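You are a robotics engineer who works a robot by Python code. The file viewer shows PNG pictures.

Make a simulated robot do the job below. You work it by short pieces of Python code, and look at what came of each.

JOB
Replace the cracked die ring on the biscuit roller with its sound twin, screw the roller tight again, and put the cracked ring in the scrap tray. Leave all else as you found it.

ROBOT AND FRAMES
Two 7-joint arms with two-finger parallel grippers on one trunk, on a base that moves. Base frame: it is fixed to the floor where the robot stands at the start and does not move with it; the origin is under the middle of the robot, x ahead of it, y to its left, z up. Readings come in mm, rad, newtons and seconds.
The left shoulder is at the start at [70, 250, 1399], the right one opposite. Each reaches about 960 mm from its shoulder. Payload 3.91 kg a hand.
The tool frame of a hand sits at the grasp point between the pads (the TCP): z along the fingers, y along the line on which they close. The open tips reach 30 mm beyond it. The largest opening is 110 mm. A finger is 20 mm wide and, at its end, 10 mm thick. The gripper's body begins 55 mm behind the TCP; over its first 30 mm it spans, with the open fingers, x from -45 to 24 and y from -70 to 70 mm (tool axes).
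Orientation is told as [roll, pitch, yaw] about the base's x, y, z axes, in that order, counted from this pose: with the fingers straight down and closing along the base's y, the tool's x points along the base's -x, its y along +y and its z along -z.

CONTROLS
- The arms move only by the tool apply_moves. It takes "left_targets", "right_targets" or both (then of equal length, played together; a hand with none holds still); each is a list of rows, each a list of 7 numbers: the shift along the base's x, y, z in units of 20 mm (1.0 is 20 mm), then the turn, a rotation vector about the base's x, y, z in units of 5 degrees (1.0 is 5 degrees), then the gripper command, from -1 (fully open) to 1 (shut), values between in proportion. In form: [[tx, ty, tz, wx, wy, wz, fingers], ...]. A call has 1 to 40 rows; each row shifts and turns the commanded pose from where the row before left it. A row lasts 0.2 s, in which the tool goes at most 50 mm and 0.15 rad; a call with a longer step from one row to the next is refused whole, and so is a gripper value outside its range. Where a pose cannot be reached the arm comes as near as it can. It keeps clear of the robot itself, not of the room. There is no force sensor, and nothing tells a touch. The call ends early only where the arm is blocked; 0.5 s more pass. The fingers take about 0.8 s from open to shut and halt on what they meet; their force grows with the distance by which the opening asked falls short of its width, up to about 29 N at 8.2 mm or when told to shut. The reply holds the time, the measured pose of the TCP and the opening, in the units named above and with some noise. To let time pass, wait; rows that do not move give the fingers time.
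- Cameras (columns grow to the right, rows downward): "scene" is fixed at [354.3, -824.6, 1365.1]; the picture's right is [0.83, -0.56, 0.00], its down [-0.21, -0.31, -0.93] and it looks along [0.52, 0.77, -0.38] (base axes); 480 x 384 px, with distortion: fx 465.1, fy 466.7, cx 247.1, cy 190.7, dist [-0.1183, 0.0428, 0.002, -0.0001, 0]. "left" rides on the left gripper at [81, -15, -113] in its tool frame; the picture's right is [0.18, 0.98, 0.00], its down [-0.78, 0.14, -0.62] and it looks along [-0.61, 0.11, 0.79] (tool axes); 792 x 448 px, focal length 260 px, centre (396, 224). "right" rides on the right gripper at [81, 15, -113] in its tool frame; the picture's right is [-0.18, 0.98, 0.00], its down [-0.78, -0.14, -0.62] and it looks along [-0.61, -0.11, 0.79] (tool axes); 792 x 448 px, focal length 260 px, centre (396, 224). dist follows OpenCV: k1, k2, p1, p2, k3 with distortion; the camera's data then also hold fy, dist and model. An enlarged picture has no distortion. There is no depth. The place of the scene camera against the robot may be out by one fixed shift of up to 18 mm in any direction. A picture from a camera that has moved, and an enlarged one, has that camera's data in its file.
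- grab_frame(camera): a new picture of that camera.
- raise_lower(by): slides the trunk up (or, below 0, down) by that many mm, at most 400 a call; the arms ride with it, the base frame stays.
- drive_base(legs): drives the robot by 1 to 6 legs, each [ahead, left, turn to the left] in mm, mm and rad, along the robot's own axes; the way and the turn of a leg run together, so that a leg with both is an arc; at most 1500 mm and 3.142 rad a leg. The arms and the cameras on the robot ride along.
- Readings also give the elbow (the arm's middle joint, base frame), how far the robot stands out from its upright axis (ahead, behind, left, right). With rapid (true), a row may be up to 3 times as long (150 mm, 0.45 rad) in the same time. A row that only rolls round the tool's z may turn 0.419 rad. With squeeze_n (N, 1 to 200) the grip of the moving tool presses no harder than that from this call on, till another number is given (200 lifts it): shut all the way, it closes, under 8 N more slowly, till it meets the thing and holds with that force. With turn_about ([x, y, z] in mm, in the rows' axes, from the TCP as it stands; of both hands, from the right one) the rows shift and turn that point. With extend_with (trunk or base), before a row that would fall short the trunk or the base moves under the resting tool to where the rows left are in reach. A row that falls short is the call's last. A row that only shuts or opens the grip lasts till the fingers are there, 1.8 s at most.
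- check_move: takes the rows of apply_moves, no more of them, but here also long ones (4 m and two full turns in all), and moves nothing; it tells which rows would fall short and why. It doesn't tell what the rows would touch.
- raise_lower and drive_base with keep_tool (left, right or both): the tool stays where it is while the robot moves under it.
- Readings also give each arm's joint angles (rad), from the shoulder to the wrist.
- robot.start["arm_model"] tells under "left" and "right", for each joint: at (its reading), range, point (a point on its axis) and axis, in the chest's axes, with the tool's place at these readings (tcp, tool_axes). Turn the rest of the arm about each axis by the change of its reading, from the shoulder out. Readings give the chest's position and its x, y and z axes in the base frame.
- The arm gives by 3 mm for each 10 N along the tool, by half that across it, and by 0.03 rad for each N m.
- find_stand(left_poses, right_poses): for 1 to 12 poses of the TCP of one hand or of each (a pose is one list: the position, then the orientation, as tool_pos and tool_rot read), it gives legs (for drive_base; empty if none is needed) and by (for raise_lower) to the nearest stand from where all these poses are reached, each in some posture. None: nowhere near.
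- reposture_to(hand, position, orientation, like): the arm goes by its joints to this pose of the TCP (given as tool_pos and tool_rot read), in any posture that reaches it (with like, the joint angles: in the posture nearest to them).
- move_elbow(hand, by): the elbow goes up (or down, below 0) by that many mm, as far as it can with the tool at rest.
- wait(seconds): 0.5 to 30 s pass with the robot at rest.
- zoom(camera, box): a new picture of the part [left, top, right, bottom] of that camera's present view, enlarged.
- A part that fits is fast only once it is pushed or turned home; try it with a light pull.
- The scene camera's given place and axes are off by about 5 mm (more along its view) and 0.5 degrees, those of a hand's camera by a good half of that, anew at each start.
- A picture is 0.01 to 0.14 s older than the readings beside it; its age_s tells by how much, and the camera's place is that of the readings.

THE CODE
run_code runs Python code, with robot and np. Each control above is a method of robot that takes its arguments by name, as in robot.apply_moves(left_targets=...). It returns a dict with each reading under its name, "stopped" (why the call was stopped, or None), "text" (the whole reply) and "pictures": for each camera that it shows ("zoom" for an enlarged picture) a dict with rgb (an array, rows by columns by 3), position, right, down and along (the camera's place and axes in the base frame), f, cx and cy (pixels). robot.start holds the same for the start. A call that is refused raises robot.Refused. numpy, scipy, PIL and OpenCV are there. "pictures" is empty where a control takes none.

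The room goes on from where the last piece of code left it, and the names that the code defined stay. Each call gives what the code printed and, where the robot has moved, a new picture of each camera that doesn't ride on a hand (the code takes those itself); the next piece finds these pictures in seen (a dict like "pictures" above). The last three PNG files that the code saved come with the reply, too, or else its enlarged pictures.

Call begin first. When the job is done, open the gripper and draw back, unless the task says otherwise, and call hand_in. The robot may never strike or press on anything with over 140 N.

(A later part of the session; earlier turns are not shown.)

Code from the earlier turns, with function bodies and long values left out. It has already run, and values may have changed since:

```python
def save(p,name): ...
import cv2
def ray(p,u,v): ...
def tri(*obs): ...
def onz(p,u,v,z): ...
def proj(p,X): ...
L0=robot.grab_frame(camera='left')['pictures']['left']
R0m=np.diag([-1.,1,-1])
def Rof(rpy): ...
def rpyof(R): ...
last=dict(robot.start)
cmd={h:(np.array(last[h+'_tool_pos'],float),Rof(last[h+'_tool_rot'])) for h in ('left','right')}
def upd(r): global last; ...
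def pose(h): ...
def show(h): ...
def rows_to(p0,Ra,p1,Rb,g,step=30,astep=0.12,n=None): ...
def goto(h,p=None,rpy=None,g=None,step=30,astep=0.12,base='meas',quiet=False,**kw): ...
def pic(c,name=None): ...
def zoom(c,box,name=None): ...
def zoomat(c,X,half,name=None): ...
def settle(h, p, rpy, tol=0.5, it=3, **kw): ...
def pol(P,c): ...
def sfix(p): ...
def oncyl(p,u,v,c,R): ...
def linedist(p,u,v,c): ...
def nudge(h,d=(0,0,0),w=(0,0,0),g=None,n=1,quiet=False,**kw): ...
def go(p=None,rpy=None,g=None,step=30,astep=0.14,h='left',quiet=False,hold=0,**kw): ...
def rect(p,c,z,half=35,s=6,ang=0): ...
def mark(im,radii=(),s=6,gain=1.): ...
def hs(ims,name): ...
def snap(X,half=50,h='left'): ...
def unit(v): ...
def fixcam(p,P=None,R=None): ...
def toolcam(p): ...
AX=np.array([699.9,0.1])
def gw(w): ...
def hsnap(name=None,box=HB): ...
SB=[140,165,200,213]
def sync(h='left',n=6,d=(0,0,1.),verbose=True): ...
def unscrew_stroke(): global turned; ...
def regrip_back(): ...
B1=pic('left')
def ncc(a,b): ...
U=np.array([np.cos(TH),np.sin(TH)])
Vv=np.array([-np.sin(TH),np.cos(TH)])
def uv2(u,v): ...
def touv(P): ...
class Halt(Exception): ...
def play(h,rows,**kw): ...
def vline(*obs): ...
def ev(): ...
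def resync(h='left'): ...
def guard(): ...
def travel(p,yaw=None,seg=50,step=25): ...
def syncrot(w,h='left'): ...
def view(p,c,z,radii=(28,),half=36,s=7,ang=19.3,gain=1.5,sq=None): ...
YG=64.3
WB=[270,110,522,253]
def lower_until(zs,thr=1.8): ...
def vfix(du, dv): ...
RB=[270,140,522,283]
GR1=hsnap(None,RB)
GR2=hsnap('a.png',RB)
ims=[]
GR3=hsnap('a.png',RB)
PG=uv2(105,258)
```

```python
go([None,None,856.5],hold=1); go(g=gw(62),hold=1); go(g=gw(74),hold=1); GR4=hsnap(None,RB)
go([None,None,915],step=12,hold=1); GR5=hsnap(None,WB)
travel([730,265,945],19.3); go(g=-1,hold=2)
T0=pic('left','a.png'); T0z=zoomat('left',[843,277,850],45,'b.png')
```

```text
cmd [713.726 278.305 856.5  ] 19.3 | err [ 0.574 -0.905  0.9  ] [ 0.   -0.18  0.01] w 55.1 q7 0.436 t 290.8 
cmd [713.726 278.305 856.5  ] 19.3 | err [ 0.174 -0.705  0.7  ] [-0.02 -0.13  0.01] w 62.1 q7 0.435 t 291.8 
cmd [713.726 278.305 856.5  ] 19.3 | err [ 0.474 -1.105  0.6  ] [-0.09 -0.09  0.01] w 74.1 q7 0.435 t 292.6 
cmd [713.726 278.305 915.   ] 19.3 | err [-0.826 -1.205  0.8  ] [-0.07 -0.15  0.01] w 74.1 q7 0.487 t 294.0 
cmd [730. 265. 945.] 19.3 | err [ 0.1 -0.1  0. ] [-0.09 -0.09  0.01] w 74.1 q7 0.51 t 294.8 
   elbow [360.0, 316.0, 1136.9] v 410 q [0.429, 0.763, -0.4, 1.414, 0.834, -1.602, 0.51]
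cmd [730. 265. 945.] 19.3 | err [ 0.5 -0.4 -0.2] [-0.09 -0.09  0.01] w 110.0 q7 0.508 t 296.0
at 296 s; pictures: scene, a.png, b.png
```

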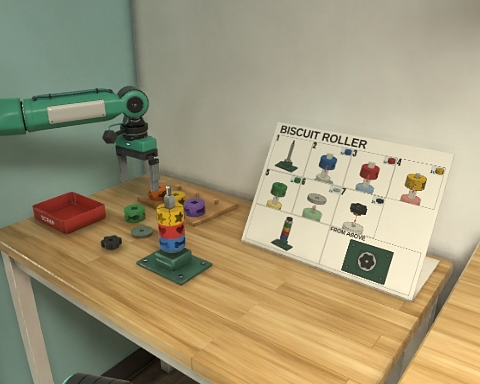

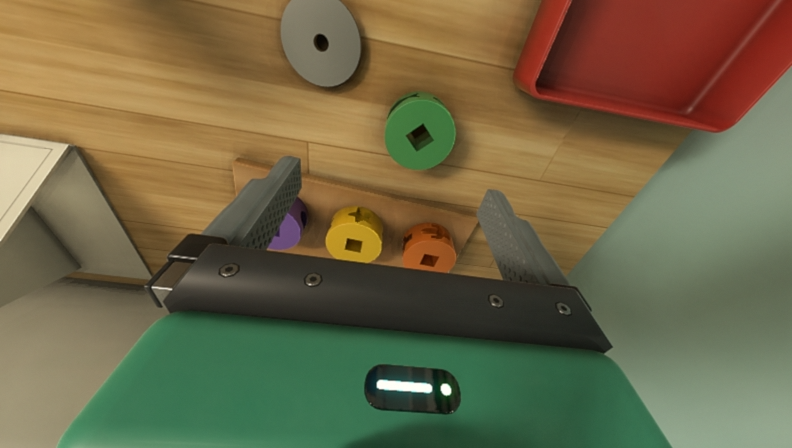

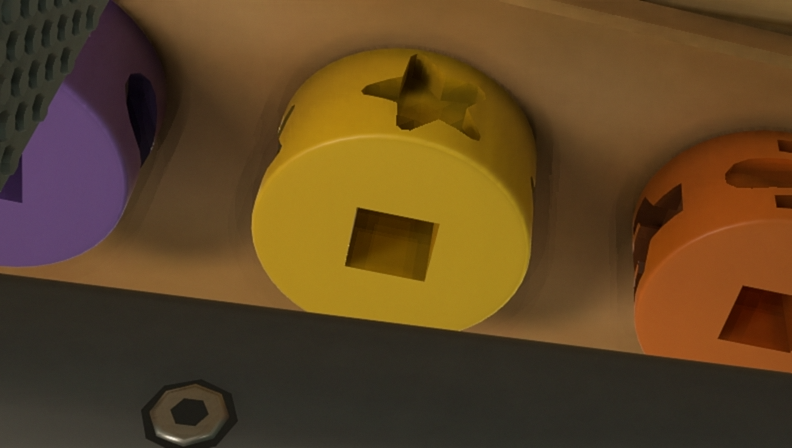

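```python
for q in ((535,92),(725,130),(565,0)): print(touv(onz(T0,*q,851)))
sc=sfix(seen['scene'])
for q in ((33,207),(70,221),(105,205),(69,193)): print(touv(onz(sc,*q,851)))
print('spare',tri((T0z,390,244),(L0,414,227.5),(B1,495,196)))
go(g=gw(72)); travel([710,170,985]); travel([700,105,1050]); travel([*AX,1050],YG); go(hold=1)
Y0=hsnap(None,[290,80,502,200])
hs([view(Y0,AX,1009,(4,5),half=15,s=16),view(Y0,AX,960.5,(28,),half=40,s=6,sq=16.6)],'b.png'); save(Y0,'a.png')
```

```text
[ 57.856 330.693]
[ 56.456 491.65 ]
[  7.842 323.264]
[-56.454 484.41 ]
[-44.322 324.857]
[ 72.762 334.881]
[ 62.45  491.369]
spare (array([829.171, 272.778, 871.751]), array([0.252, 1.439, 1.318]))
cmd [730. 265. 945.] 19.3 | err [ 0.1 -0.1 -0.4] [-0.13  0.02  0.01] w 71.8 q7 0.508 t 296.8 
cmd [710. 170. 985.] 19.3 | err [ 0.1 -2.8  1.4] [-0.09 -0.09  0.01] w 71.8 q7 0.73 t 299.6 
   elbow [362.3, 294.2, 1122.7] v 389 q [0.421, 0.702, -0.431, 1.662, 0.801, -1.758, 0.73]
cmd [ 700.  105. 1050.] 19.3 | err [ 2.4 -1.1 -1.8] [-0.02 -0.13  0.01] w 71.8 q7 0.967 t 301.5 
   elbow [401.4, 303.7, 1151.6] v 385 q [0.572, 0.735, -0.6, 1.812, 0.929, -1.845, 0.967]
cmd [ 699.9    0.1 1050. ] 64.3 | err [ 0.2 -1.7 -0.1] [ 0.   -0.13  0.04] w 71.8 q7 2.004 t 304.3 
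   elbow [456.4, 267.0, 1159.1] v 332 q [0.738, 0.63, -0.867, 1.827, 0.96, -1.82, 2.004]
cmd [ 699.9    0.1 1050. ] 64.3 | err [ 0.5 -1.9 -0.2] [-0.1  -0.08  0.04] w 71.8 q7 2.002 t 305.0
at 305 s; pictures: scene, b.png, a.png
```

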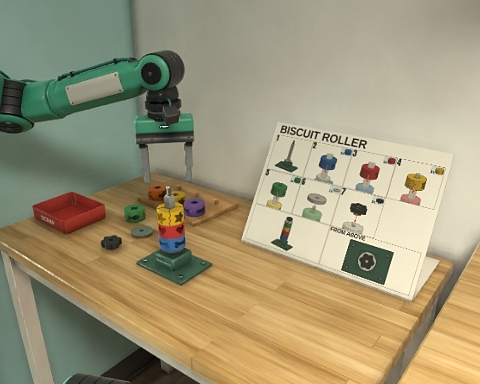

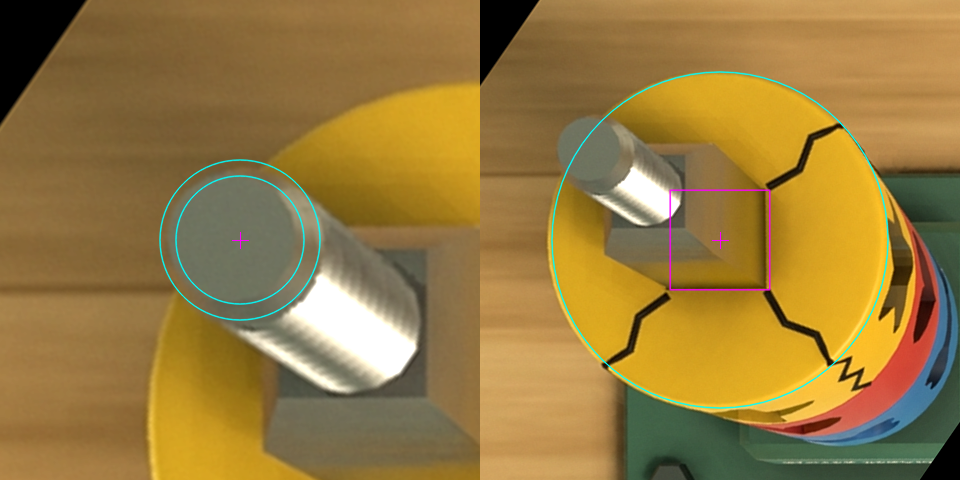

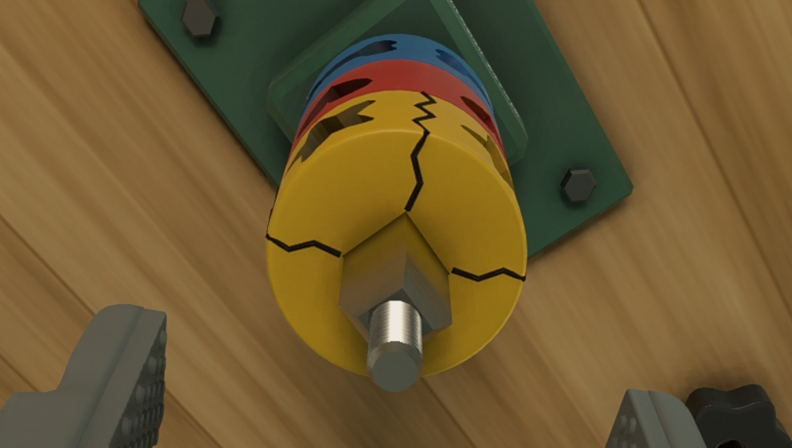

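```python
go([*AX,975],step=10,hold=1); go([*AX,966.5],step=4,hold=1)
go(g=gw(61),hold=1); go(g=1,hold=2); Y1=hsnap('a.png',RB)
SB2=[135,160,210,240]
ims=[zoom('scene',SB2)['rgb'][:,60:420]]
for z in (971,1010,1056):
    go([*AX,z],step=4,hold=1); ims.append(zoom('scene',SB2)['rgb'][:,60:420])
    if abs(pose('left')[0][2]-z)>3: break
hs(ims,'b.png'); Y2=hsnap('c.png',RB)
```

```text
cmd [699.9   0.1 975. ] 64.3 | err [ 1.2 -1.1  1.2] [-0.1  -0.08  0.04] w 71.8 q7 1.953 t 307.3 
cmd [699.9   0.1 966.5] 64.3 | err [-0.6 -0.3  0.5] [-0.1  -0.08  0.04] w 71.8 q7 1.946 t 308.1 
cmd [699.9   0.1 966.5] 64.3 | err [ 0.1 -1.1 -0.2] [ 0.05 -0.02 -0.07] w 60.8 q7 1.944 t 308.9 
cmd [699.9   0.1 966.5] 64.3 | err [0.8 0.3 0.7] [-0.11  0.18  0.04] w 55.1 q7 1.944 t 310.3 
cmd [699.9   0.1 971. ] 64.3 | err [-0.7  0.2 -2.2] [-0.    0.13  0.04] w 55.1 q7 1.946 t 311.2 
cmd [ 699.9    0.1 1010. ] 64.3 | err [-0.4  0.3  0.2] [-0.11  0.18  0.04] w 55.1 q7 1.969 t 313.6 
cmd [ 699.9    0.1 1056. ] 64.3 | err [ 0.6 -0.2 -0.9] [-0.11  0.18  0.04] w 55.1 q7 2.018 t 316.4
at 316 s; pictures: scene, a.png, b.png, c.png
```

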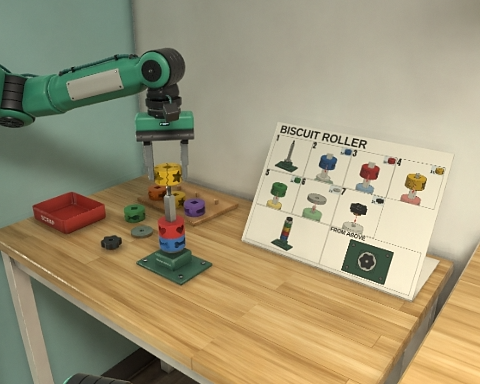

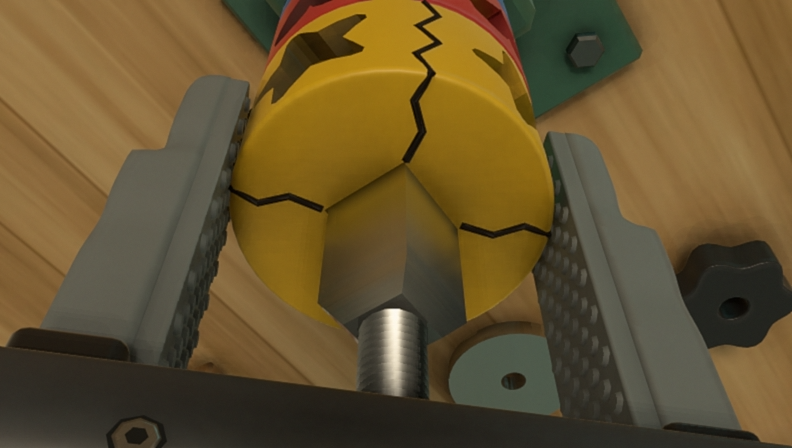

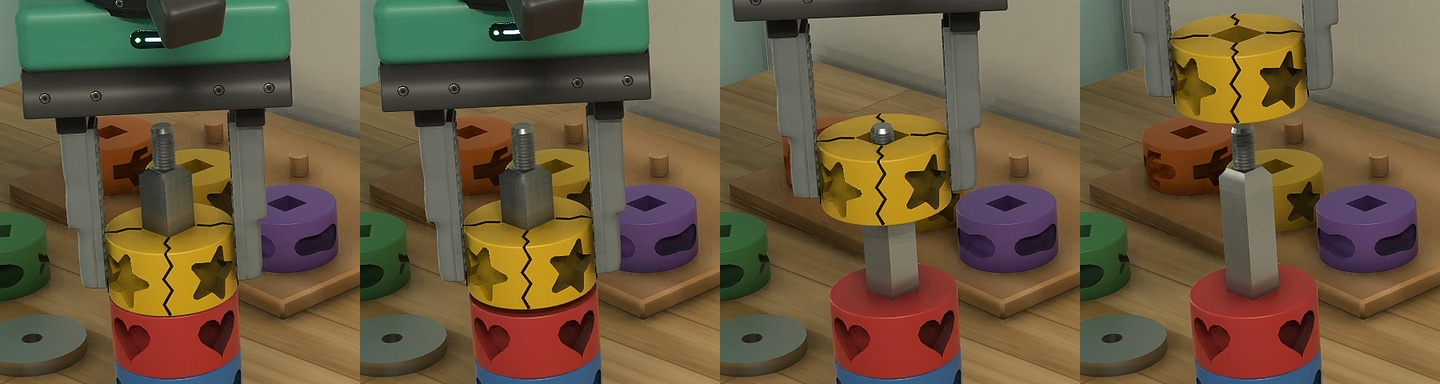

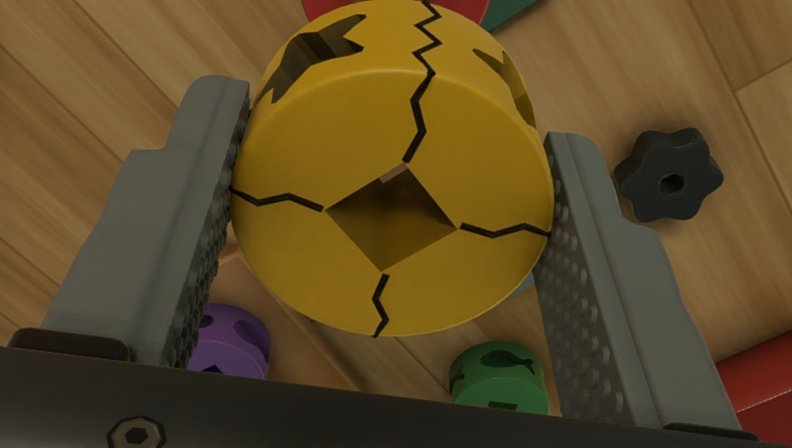

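```python
PT=uv2(5,390); print(PT)
travel([695,110,1056],19.3); travel([680,170,970]); 
r=upd(robot.move_elbow(hand='left',by=-60)); print(ev(),r['left_elbow'],r['left_joint angles'])
travel([650,250,915],seg=35)
r=upd(robot.move_elbow(hand='left',by=-40)); print(ev(),r['left_elbow'],r['left_joint angles'])
travel([*PT,910],seg=30); pic('left','a.png')
```

```text
[575.718 369.835]
cmd [ 695.  110. 1056.] 19.3 | err [ 1.8 -2.3  0.3] [-0.11  0.14 -0.05] w 55.1 q7 1.089 t 319.7 
   elbow [408.7, 347.8, 1223.6] v 424 q [0.78, 0.906, -0.923, 1.833, 1.124, -1.663, 1.089]
elbow v 434.48716403080647 -> 418.4355762438076 [0.579, 0.852, -0.702, 1.806, 1.002, -1.709, 0.976] None
elbow v 429.65579797354474 -> 405.510656877572 [0.41, 0.756, -0.483, 1.772, 0.857, -1.765, 0.836] None
cmd [680. 170. 970.] 19.3 | err [ 1.6 -1.6  0. ] [-0.11  0.14  0.07] w 55.1 q7 0.792 t 324.3 
   elbow [340.5, 316.5, 1133.8] v 417 q [0.361, 0.778, -0.476, 1.731, 0.85, -1.688, 0.792]
354.65963004497564 [325.6, 244.8, 1067.0] [0.257, 0.536, -0.176, 1.731, 0.585, -1.864, 0.581]
cmd [650. 250. 915.] 19.3 | err [ 0.6  0.2 -1.1] [ 0.11 -0.14 -0.05] w 55.1 q7 0.44 t 328.0 
   elbow [282.4, 275.9, 1078.8] v 398 q [0.12, 0.625, -0.084, 1.628, 0.634, -1.684, 0.44]
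330.1373480161685 [287.0, 205.3, 1035.6] [0.129, 0.415, 0.131, 1.63, 0.401, -1.799, 0.239]
cmd [575.718 369.835 910.   ] 19.3 | err [ 1.482 -2.635 -1.   ] [ 0.   -0.18  0.07] w 55.1 q7 0.063 t 333.5 
   elbow [221.9, 258.2, 1059.3] v 402 q [-0.049, 0.553, 0.339, 1.6, 0.543, -1.721, 0.063]
at 334 s; pictures: scene, a.png
```

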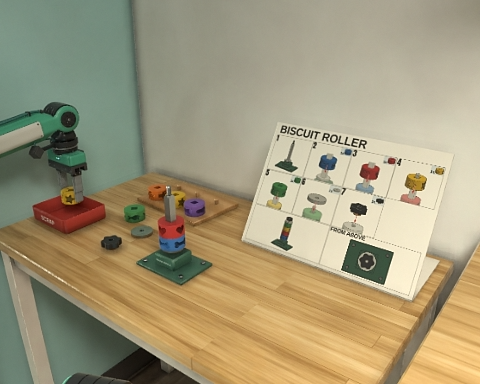

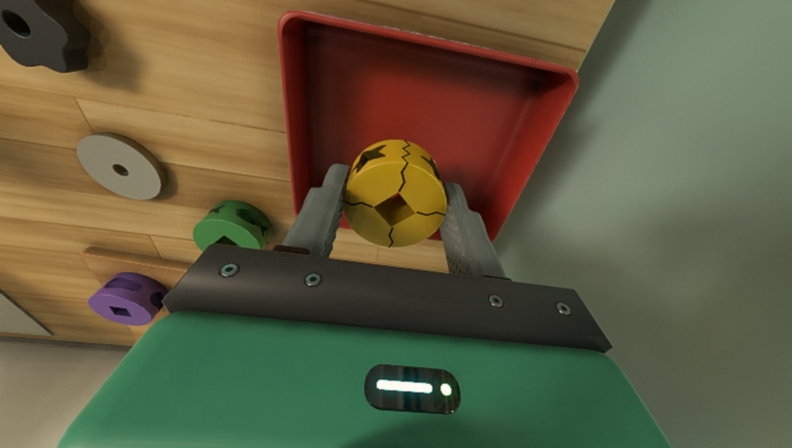

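```python
T1=pic('left')
print([touv(onz(T1,*q,853)) for q in ((282,12),(578,73),(495,262),(296,225))])
PT=uv2(0,402)
travel([*PT,900]); travel([*PT,872],step=10)
print(lower_until([868,866,864,862,860,858,856],thr=1.9)); pic('left','a.png'); zoom('scene',[25,170,115,242],'b.png')
```

```text
[array([-67.843, 318.877]), array([-70.172, 481.949]), array([ 83.342, 498.698]), array([ 71.693, 318.32 ])]
cmd [567.033 379.508 900.   ] 19.3 | err [ 0.767  0.592 -1.3  ] [ 0.09 -0.09  0.07] w 55.1 q7 0.03 t 334.4 
   elbow [218.6, 258.2, 1057.7] v 403 q [-0.065, 0.546, 0.365, 1.578, 0.538, -1.698, 0.03]
cmd [567.033 379.508 872.   ] 19.3 | err [0.167 0.492 0.5  ] [-0.02 -0.13  0.07] w 55.1 q7 0.014 t 335.3 
   elbow [219.8, 251.1, 1054.3] v 396 q [-0.065, 0.531, 0.347, 1.522, 0.522, -1.635, 0.014]
cmd [567.033 379.508 868.   ] 19.3 | err [1.367 1.092 0.1  ] [ 0.   -0.18  0.07] w 55.1 q7 0.012 t 336.0 
cmd [567.033 379.508 866.   ] 19.3 | err [0.567 0.892 1.   ] [ 0.   -0.18  0.07] w 55.1 q7 0.01 t 336.8 
cmd [567.033 379.508 864.   ] 19.3 | err [ 2.067 -0.808  1.4  ] [ 0.   -0.18  0.07] w 55.1 q7 0.01 t 337.6 
cmd [567.033 379.508 862.   ] 19.3 | err [ 1.967 -0.308 -0.6  ] [-0.02 -0.13  0.07] w 55.1 q7 0.009 t 338.1 
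cmd [567.033 379.508 860.   ] 19.3 | err [ 0.467 -1.608  0.5  ] [-0.02 -0.13  0.07] w 55.1 q7 0.007 t 338.6 
cmd [567.033 379.508 858.   ] 19.3 | err [ 0.567 -1.708  2.4  ] [ 0.09 -0.09  0.07] w 55.1 q7 0.007 t 339.1 
True
at 339 s; pictures: scene, a.png, b.png
```

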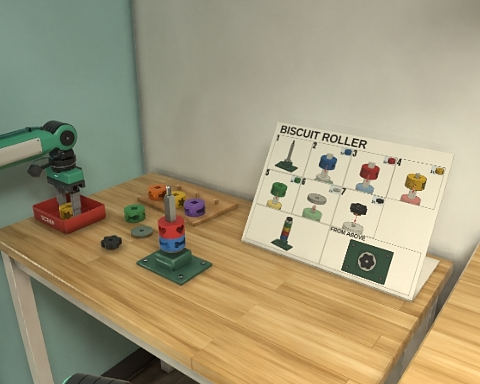

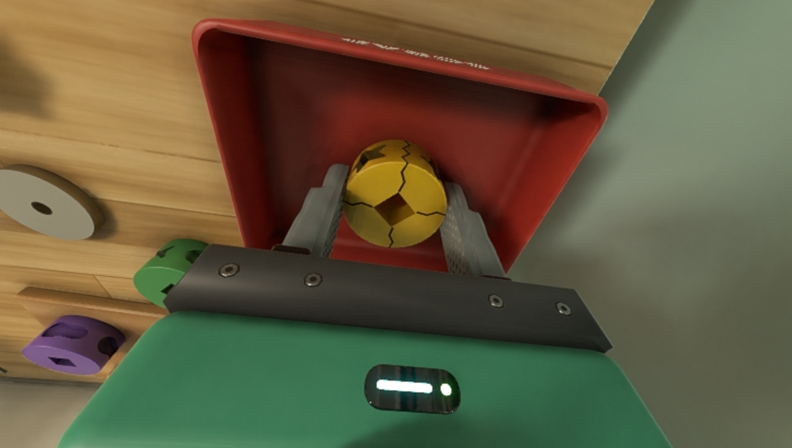

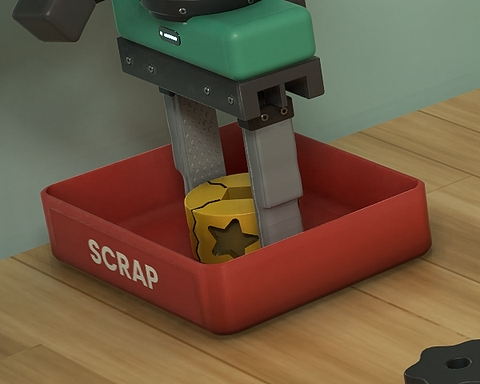

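```python
go([None,None,860],hold=1); go(g=gw(62),hold=1); go(g=gw(72),hold=1)
travel([*PT,925],step=12); pic('left','c.png')
PS=np.array([829.5,273.])
travel([*PS,925],seg=45); sync(); go([*PS,925],hold=1)
P0=hsnap(None,[290,100,502,220])
go([*PS,925],109.3,hold=2); P1=hsnap(None,[290,100,502,220]); print(last['left_joint angles'],ev())
go([*PS,925],64.3,hold=2); P2=hsnap(None,[290,100,502,220])
hs([view(p,PS,865,(28,),sq=16.6) for p in (P0,P1,P2)],'a.png'); save(P1,'b.png')
```

```text
cmd [567.033 379.508 860.   ] 19.3 | err [1.467 0.292 0.4  ] [-0.02 -0.13  0.07] w 55.1 q7 0.007 t 339.6 
cmd [567.033 379.508 860.   ] 19.3 | err [1.167 0.492 0.2  ] [ 0.13 -0.02 -0.05] w 62.3 q7 0.007 t 340.6 
cmd [567.033 379.508 860.   ] 19.3 | err [1.567 0.092 0.1  ] [ 0.13 -0.02 -0.05] w 72.2 q7 0.007 t 341.4 
cmd [567.033 379.508 925.   ] 19.3 | err [-0.133  0.792 -1.3  ] [ 0.13 -0.02 -0.05] w 72.2 q7 0.047 t 344.3 
   elbow [215.9, 262.5, 1065.3] v 408 q [-0.065, 0.567, 0.379, 1.627, 0.56, -1.756, 0.047]
cmd [829.5 273.  925. ] 19.3 | err [ 0.1 -0.2  1. ] [ 0.13 -0.02 -0.05] w 72.2 q7 0.141 t 350.5 
   elbow [464.7, 194.8, 1122.2] v 261 q [0.663, 0.389, -0.042, 0.932, 0.33, -1.618, 0.141]
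sync [-0.2   -1.517 -0.15 ] sd [0.64 0.38 0.45] rot [ 0.127 -0.016 -0.049]
cmd [829.5 273.  925. ] 19.3 | err [ 0.5  2.7 -0.8] [ 0.09  0.09 -0.05] w 72.2 q7 0.138 t 354.2 
cmd [829.5 273.  925. ] 109.3 | err [ 0.3 -1.9 -0.9] [0.22 0.08 0.13] w 72.2 q7 1.55 t 357.1 
[0.686, 0.236, 0.276, 0.922, 0.0, -1.639, 1.55] 207.48757416367604
cmd [829.5 273.  925. ] 64.3 | err [-0.7  0.2 -2.3] [ 0.03 -0.08 -0.13] w 72.2 q7 0.84 t 358.8
at 359 s; pictures: scene, c.png, a.png, b.png
```

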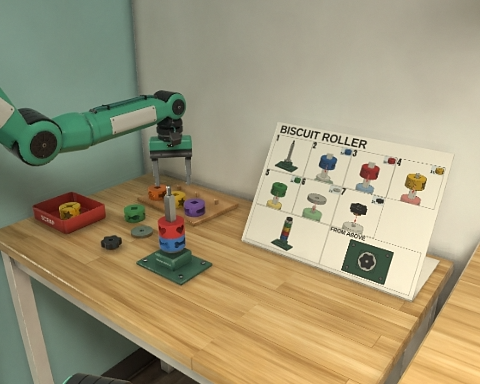

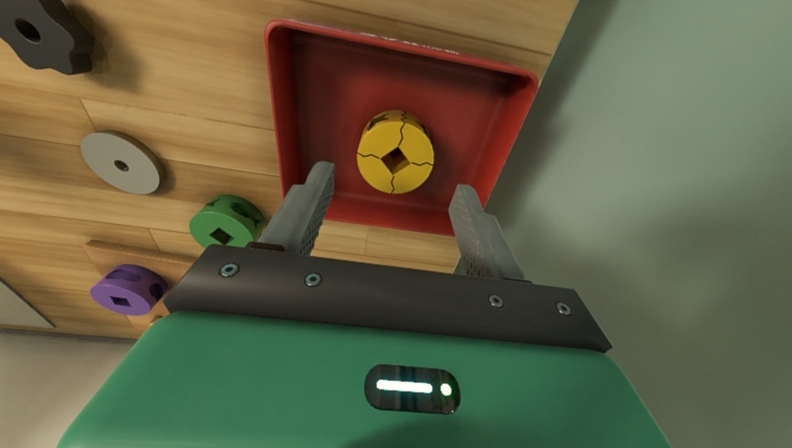

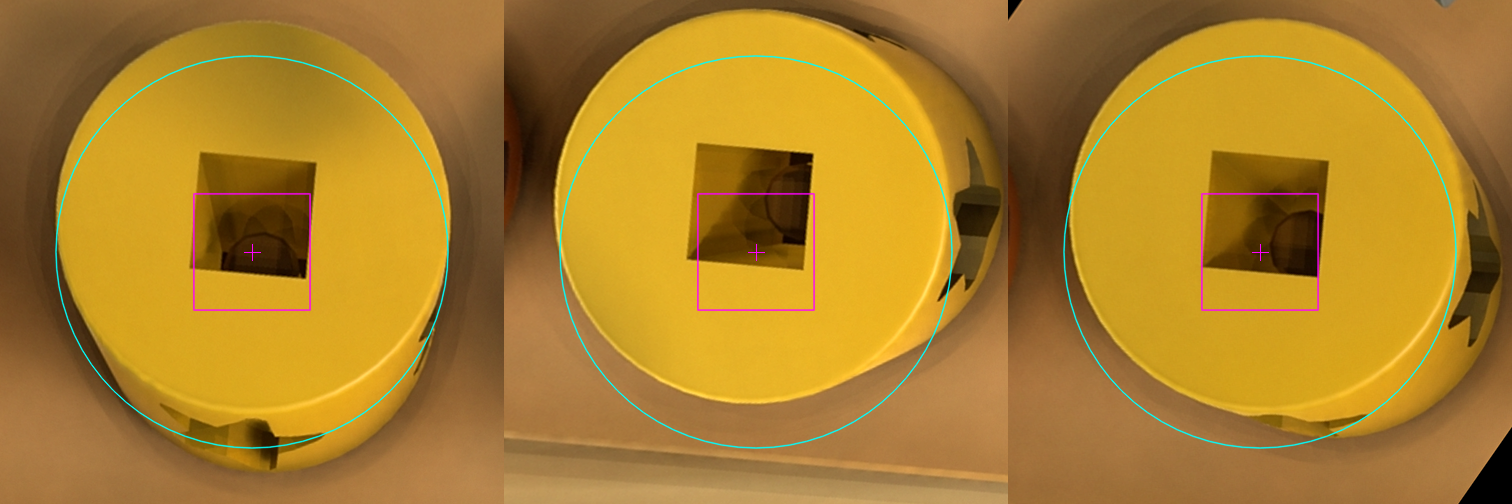

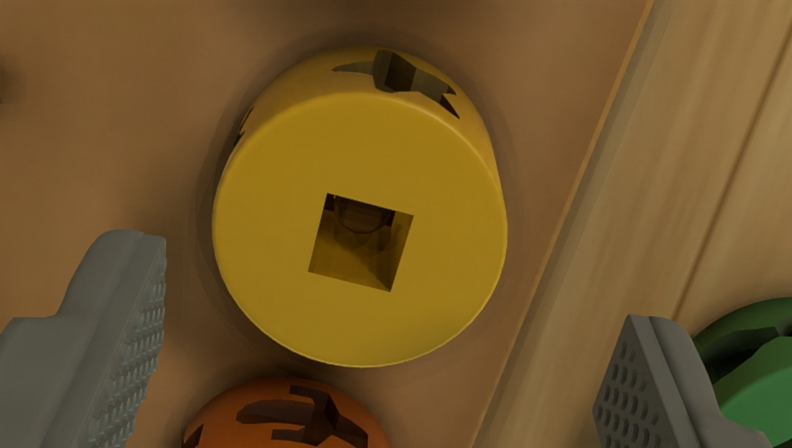

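```python
PS=PS+5.6*U-0.3*Vv; print(PS)
go([*PS,905],59.2,hold=1); go([*PS,869.5],step=8,hold=2)
P3=hsnap('a.png',RB)
def tview(p,zt=6,half=36,s=7,radii=(28,),sq=16.6,ang=-45,gain=1.5):
    q=fixcam(p,np.zeros(3),R0m)
    im=mark(rect(q,(0,0),-zt,half,s,ang),radii,s,gain)
    if sq:
        n=im.shape[0]; a=int((n/2-0.5-sq/2*s)*16); b=int((n/2-0.5+sq/2*s)*16); cv2.rectangle(im,(a,a),(b,b),(255,0,255),1,cv2.LINE_AA,4)
    return im
hs([tview(p) for p in (GR3,Y2,P3)],'b.png')
```

```text
[834.884 274.568]
cmd [834.884 274.568 905.   ] 59.2 | err [ 0.616  1.432 -0.2  ] [ 0.21  0.01 -0.19] w 72.2 q7 0.749 t 359.7 
cmd [834.884 274.568 869.5  ] 59.2 | err [ 3.316 -0.768 -1.   ] [ 0.21  0.01 -0.19] w 72.2 q7 0.738 t 361.3
at 361 s; pictures: scene, a.png, b.png
```

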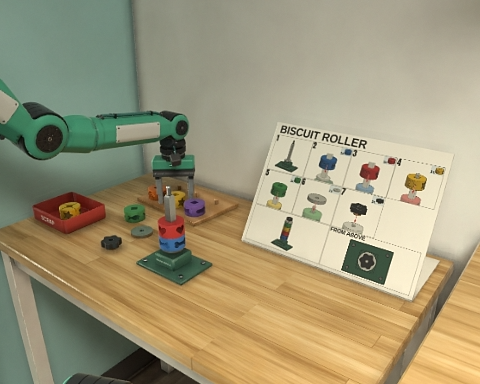

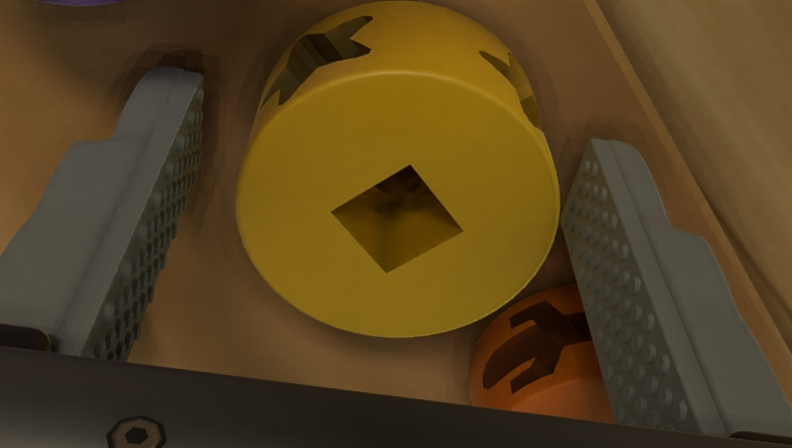

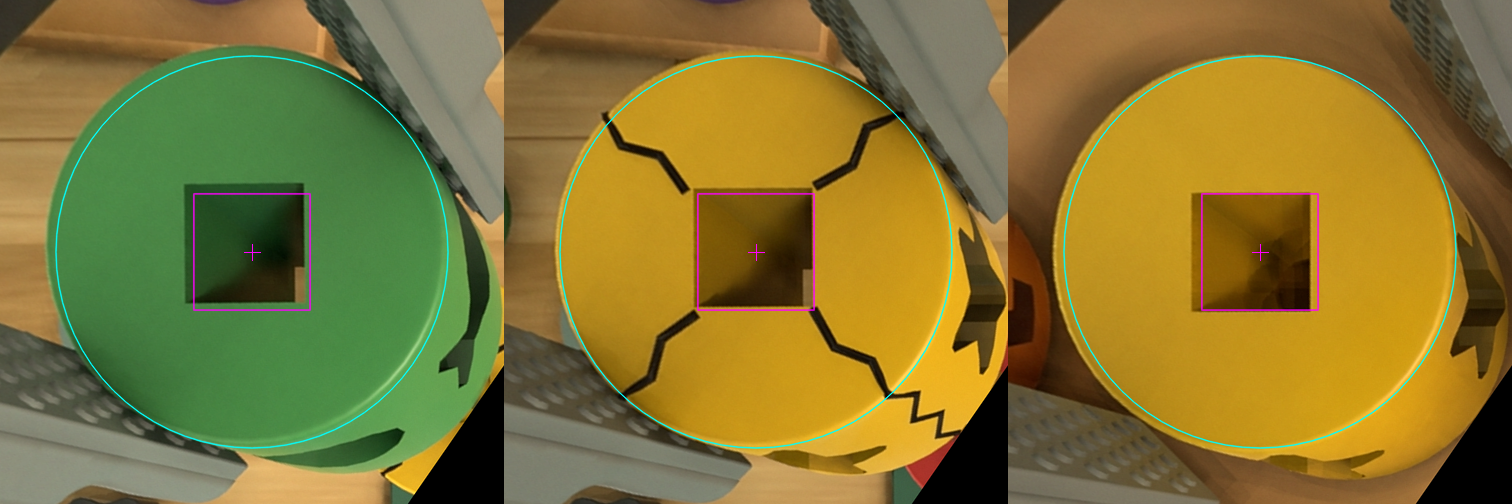

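```python
d=cmd['left'][1]@np.array([0,0.8,0]); go(cmd['left'][0]+d,hold=1)
go(g=gw(62),hold=1); go(g=1,hold=2)
go([None,None,890],step=4,hold=1); go([None,None,930],step=10,hold=1)
P4=hsnap('a.png',RB); hs([tview(p) for p in (GR3,Y2,P4)],'b.png'); zoom('scene',[140,150,215,225],'c.png')
```

```text
cmd [834.197 274.977 869.5  ] 59.2 | err [ 1.203  0.323 -1.2  ] [ 0.21  0.01 -0.19] w 72.2 q7 0.737 t 361.7 
cmd [834.197 274.977 869.5  ] 59.2 | err [ 0.903  0.323 -1.4  ] [ 0.21  0.01 -0.19] w 62.1 q7 0.737 t 362.5 
cmd [834.197 274.977 869.5  ] 59.2 | err [ 0.803  0.523 -0.8  ] [ 0.27  0.11 -0.19] w 54.9 q7 0.737 t 363.5 
cmd [834.197 274.977 890.   ] 59.2 | err [0.903 0.523 0.4  ] [ 0.17  0.17 -0.19] w 54.9 q7 0.744 t 365.1 
cmd [834.197 274.977 930.   ] 59.2 | err [-2.297 -0.377 -1.1  ] [ 0.17  0.17 -0.19] w 54.9 q7 0.756 t 366.2
at 366 s; pictures: scene, a.png, b.png, c.png
```

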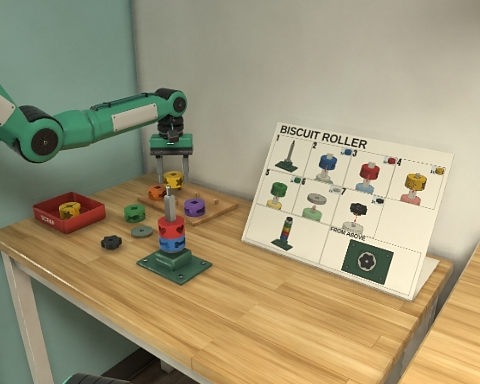

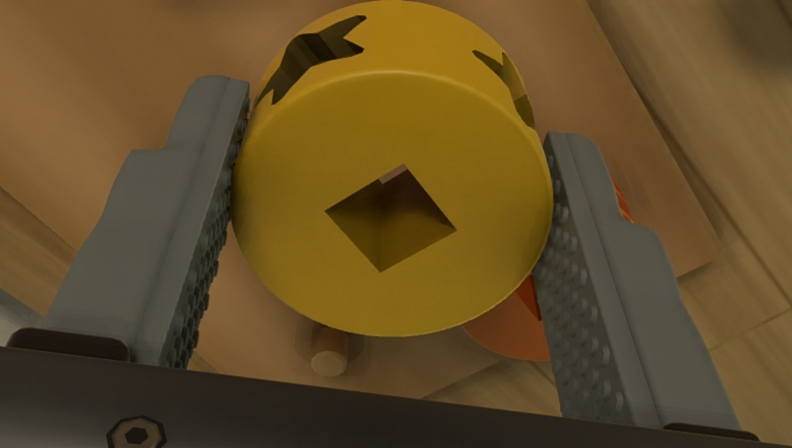

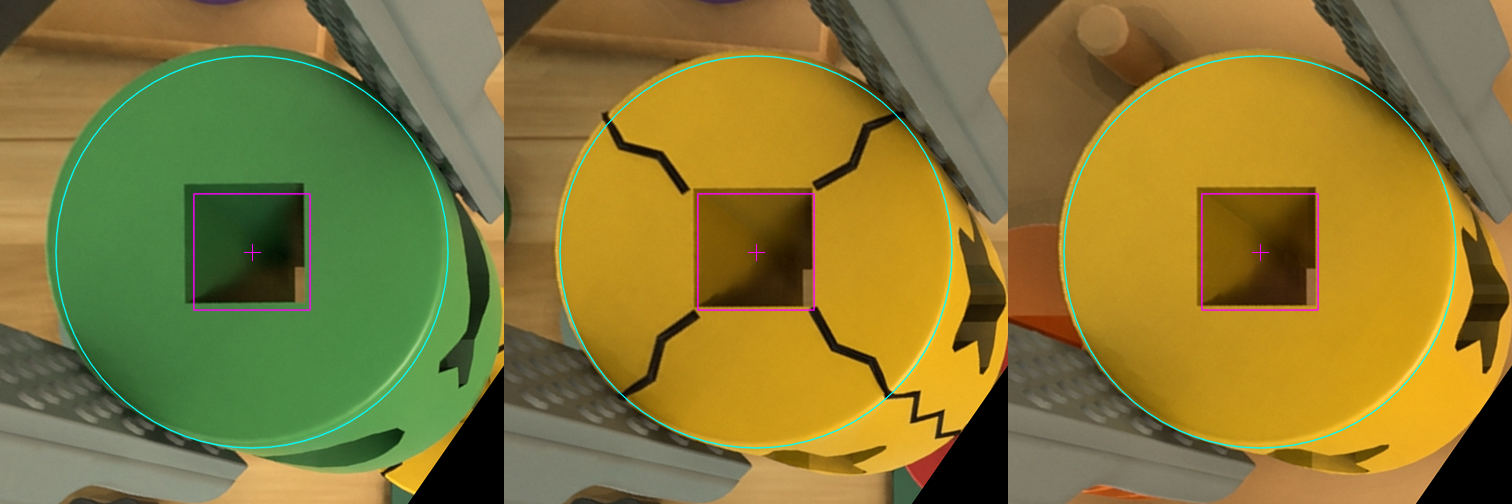

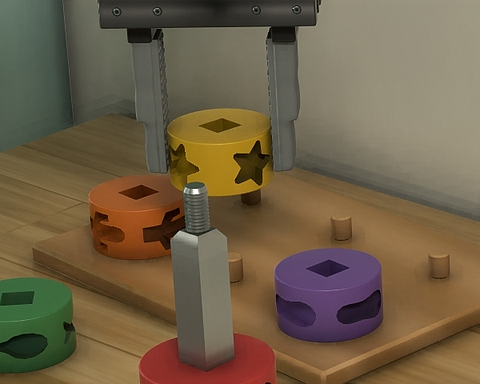

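```python
travel([790,210,990],62); travel([735,110,1056],YG); travel([*AX,1056],YG); sync(n=8); go([*AX,1056],hold=2)
Q0=hsnap('a.png',RB); Q1=hsnap(None,[290,50,502,170]); s_a=zoom('scene',SB2)
hs([view(Q1,AX,930.5,(28,),half=40,s=6,sq=16.6),np.pad(s_a['rgb'],((48,48),(0,0),(0,0)))],'b.png')
```

```text
cmd [790. 210. 990.] 62.0 | err [2.6 1.3 0.6] [ 0.08  0.02 -0.01] w 54.9 q7 0.899 t 368.0 
   elbow [438.3, 141.6, 1074.8] v 220 q [0.553, 0.248, 0.119, 1.323, 0.152, -1.904, 0.899]
cmd [ 735.  110. 1056.] 64.3 | err [ 0.7  1.1 -1.6] [ 0.1  -0.05 -0.07] w 54.9 q7 1.515 t 370.9 
   elbow [415.4, 231.0, 1101.9] v 312 q [0.522, 0.504, -0.33, 1.703, 0.661, -2.016, 1.515]
cmd [ 699.9    0.1 1056. ] 64.3 | err [ 0.9  1.8 -1.3] [ 0.1  -0.05 -0.07] w 54.9 q7 1.817 t 373.7 
   elbow [429.3, 208.2, 1097.8] v 286 q [0.564, 0.459, -0.565, 1.829, 0.73, -2.019, 1.817]
sync [ 0.325  1.338 -0.325] sd [0.721 0.616 0.683] rot [ 0.129 -0.062 -0.057]
cmd [ 699.9    0.1 1056. ] 64.3 | err [ 0.3 -0.8 -0.8] [ 0.1  -0.05 -0.07] w 54.9 q7 1.986 t 379.2
at 379 s; pictures: scene, a.png, b.png
```

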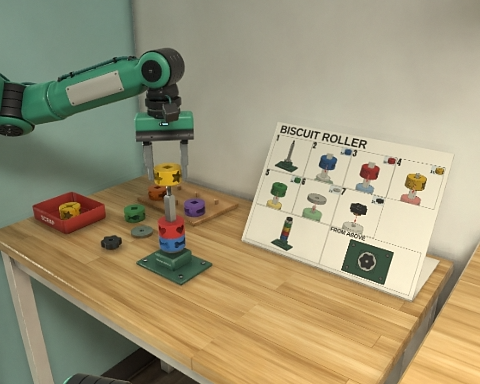

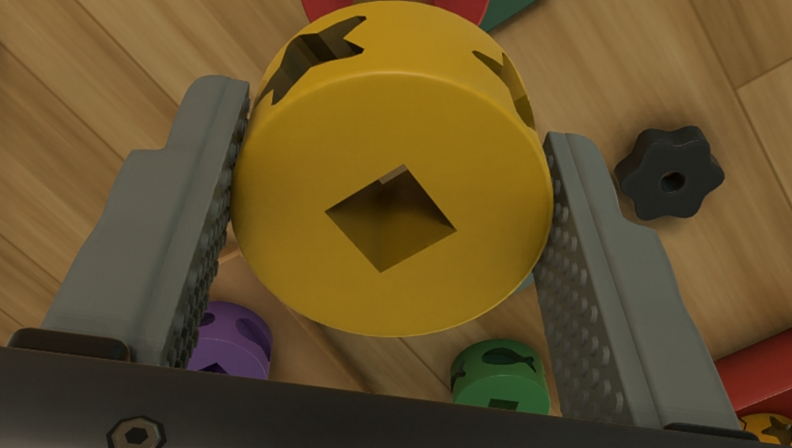

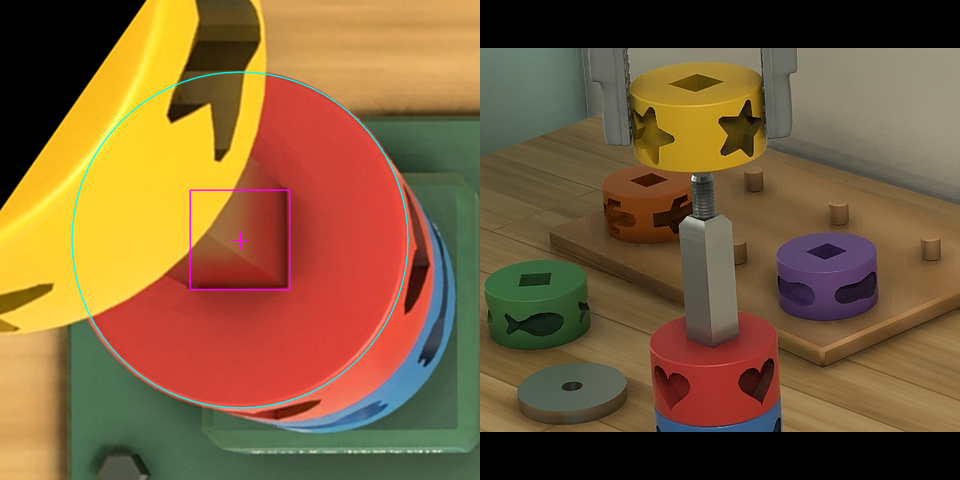

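```python
def slide(zs,thr=2.5,step=3):
    for z in zs:
        go([None,None,z],step=step,hold=1)
        if pose('left')[0][2]-z>thr: print('held at',z); return False
    return True
ok=slide([1041,1028,1023,1018,1013,1005]); s_a=zoom('scene',SB2); hsnap('a.png',RB)
if ok: ok=slide([990,975,969,966.5,964.5])
s_b=zoom('scene',SB2); hs([s_a['rgb'],s_b['rgb']],'b.png'); hsnap('c.png',RB)
```

```text
cmd [ 699.9    0.1 1041. ] 64.3 | err [-0.8  0.3  1.3] [ 0.1  -0.05 -0.07] w 54.9 q7 2.002 t 380.5 
cmd [ 699.9    0.1 1028. ] 64.3 | err [-1.1  0.1  0.7] [ 0.1  -0.05 -0.07] w 54.9 q7 1.993 t 381.8 
cmd [ 699.9    0.1 1023. ] 64.3 | err [ 0.2 -0.8 -0.7] [ 0.1  -0.05 -0.07] w 54.9 q7 1.986 t 382.6 
cmd [ 699.9    0.1 1018. ] 64.3 | err [ 0.4  0.3 -0.3] [ 0.05 -0.02 -0.07] w 54.9 q7 1.983 t 383.4 
cmd [ 699.9    0.1 1013. ] 64.3 | err [-0.4 -0.2 -0.3] [ 0.05 -0.02 -0.07] w 54.9 q7 1.979 t 384.1 
cmd [ 699.9    0.1 1005. ] 64.3 | err [ 0.2 -1.2 -0.6] [ 0.05 -0.02 -0.07] w 54.9 q7 1.974 t 385.1 
cmd [699.9   0.1 990. ] 64.3 | err [ 0.5 -0.1 -1.4] [ 0.05 -0.02 -0.07] w 54.9 q7 1.963 t 386.4 
cmd [699.9   0.1 975. ] 64.3 | err [ 0.8 -0.5 -0.4] [ 0.1  -0.05 -0.07] w 54.9 q7 1.953 t 388.0 
cmd [699.9   0.1 969. ] 64.3 | err [0.5 0.5 1.2] [ 0.05 -0.02 -0.07] w 54.9 q7 1.95 t 388.6 
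cmd [699.9   0.1 966.5] 64.3 | err [-0.3 -1.   1.2] [ 0.1  -0.05 -0.07] w 54.9 q7 1.95 t 389.1 
cmd [699.9   0.1 964.5] 64.3 | err [-0.3 -1.1  2.9] [ 0.05 -0.02 -0.07] w 54.9 q7 1.948 t 389.6 
held at 964.5
at 390 s; pictures: scene, a.png, b.png, c.png
```

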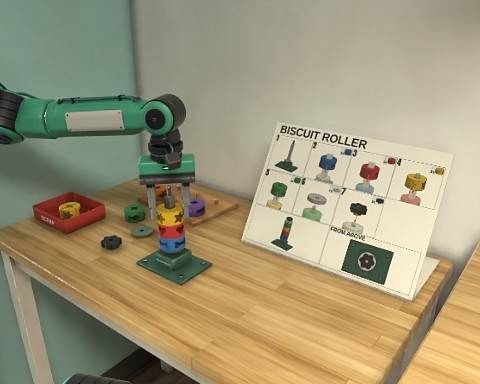

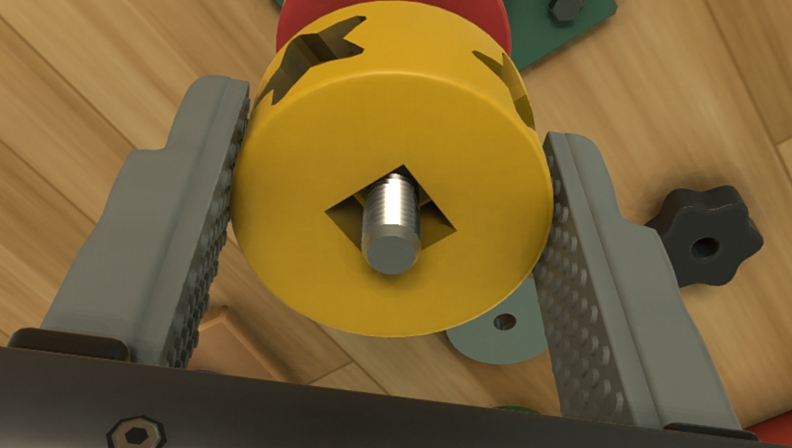

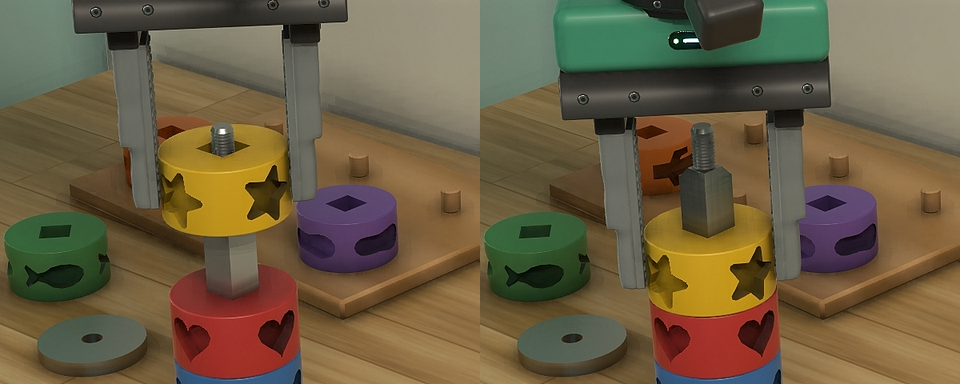

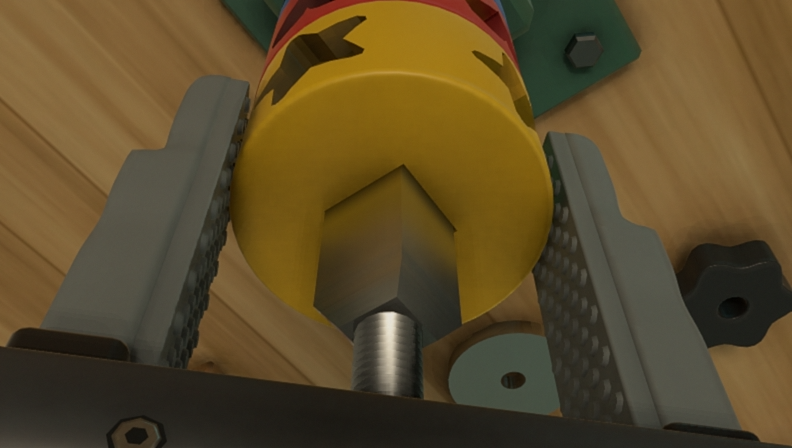

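```python
go([None,None,966.5],hold=1); go(g=gw(62),hold=1); go(g=gw(74),hold=1)
go([*AX,1052],step=15,hold=1); s_a=zoom('scene',SB2,'c.png')
travel([705,110,1052],19.3); travel([710,170,975]); travel([*PG,915]); sync(); go([*PG,895],hold=1)
go([*PG,857],step=8,hold=2); GR6=hsnap('a.png',RB)
hs([tview(p) for p in (Y2,GR4,GR6)],'b.png')
```

```text
cmd [699.9   0.1 966.5] 64.3 | err [-0.2 -1.2  1. ] [ 0.05 -0.02 -0.07] w 54.9 q7 1.95 t 390.1 
cmd [699.9   0.1 966.5] 64.3 | err [-0.1 -0.8  1. ] [ 0.1   0.08 -0.07] w 62.3 q7 1.948 t 390.9 
cmd [699.9   0.1 966.5] 64.3 | err [ 1.1 -1.7 -0.1] [ 0.1   0.08 -0.07] w 74.4 q7 1.948 t 391.7 
cmd [ 699.9    0.1 1052. ] 64.3 | err [-1.   0.2 -1.2] [ 0.1   0.08 -0.07] w 74.4 q7 2.005 t 393.3 
cmd [ 705.  110. 1052.] 19.3 | err [-0.4 -1.  -0.4] [-0.07 -0.33 -0.28] w 74.4 q7 1.07 t 395.9 
   elbow [413.7, 346.9, 1217.2] v 422 q [0.78, 0.89, -0.922, 1.806, 1.11, -1.656, 1.07]
elbow v 432.4199822633165 -> 411.9608072204921 [0.581, 0.831, -0.7, 1.735, 0.977, -1.679, 0.922] None
cmd [710. 170. 975.] 19.3 | err [-0.5 -0.1 -0.9] [ 0.06 -0.34 -0.22] w 74.4 q7 0.84 t 398.7 
   elbow [373.9, 333.2, 1170.4] v 422 q [0.536, 0.85, -0.702, 1.649, 0.963, -1.583, 0.84]
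elbow v 431.4067880162885 -> 400.7879822549547 [0.38, 0.719, -0.403, 1.573, 0.792, -1.667, 0.637] None
cmd [713.726 278.305 915.   ] 19.3 | err [ 0.374  1.695 -1.6  ] [ 0.06 -0.34 -0.22] w 74.4 q7 0.471 t 402.7 
   elbow [342.4, 315.6, 1130.0] v 416 q [0.363, 0.763, -0.375, 1.389, 0.819, -1.536, 0.471]
sync [-0.21  -0.038 -0.767] sd [0.219 0.354 0.399] rot [ 0.095 -0.331 -0.221]
cmd [713.726 278.305 895.   ] 19.3 | err [-0.126 -0.405 -0.9  ] [ 0.06 -0.34 -0.22] w 74.4 q7 0.459 t 406.5 
cmd [713.726 278.305 857.   ] 19.3 | err [ 0.074 -1.005 -0.7  ] [ 0.06 -0.34 -0.22] w 74.4 q7 0.426 t 408.0
at 408 s; pictures: scene, c.png, a.png, b.png
```

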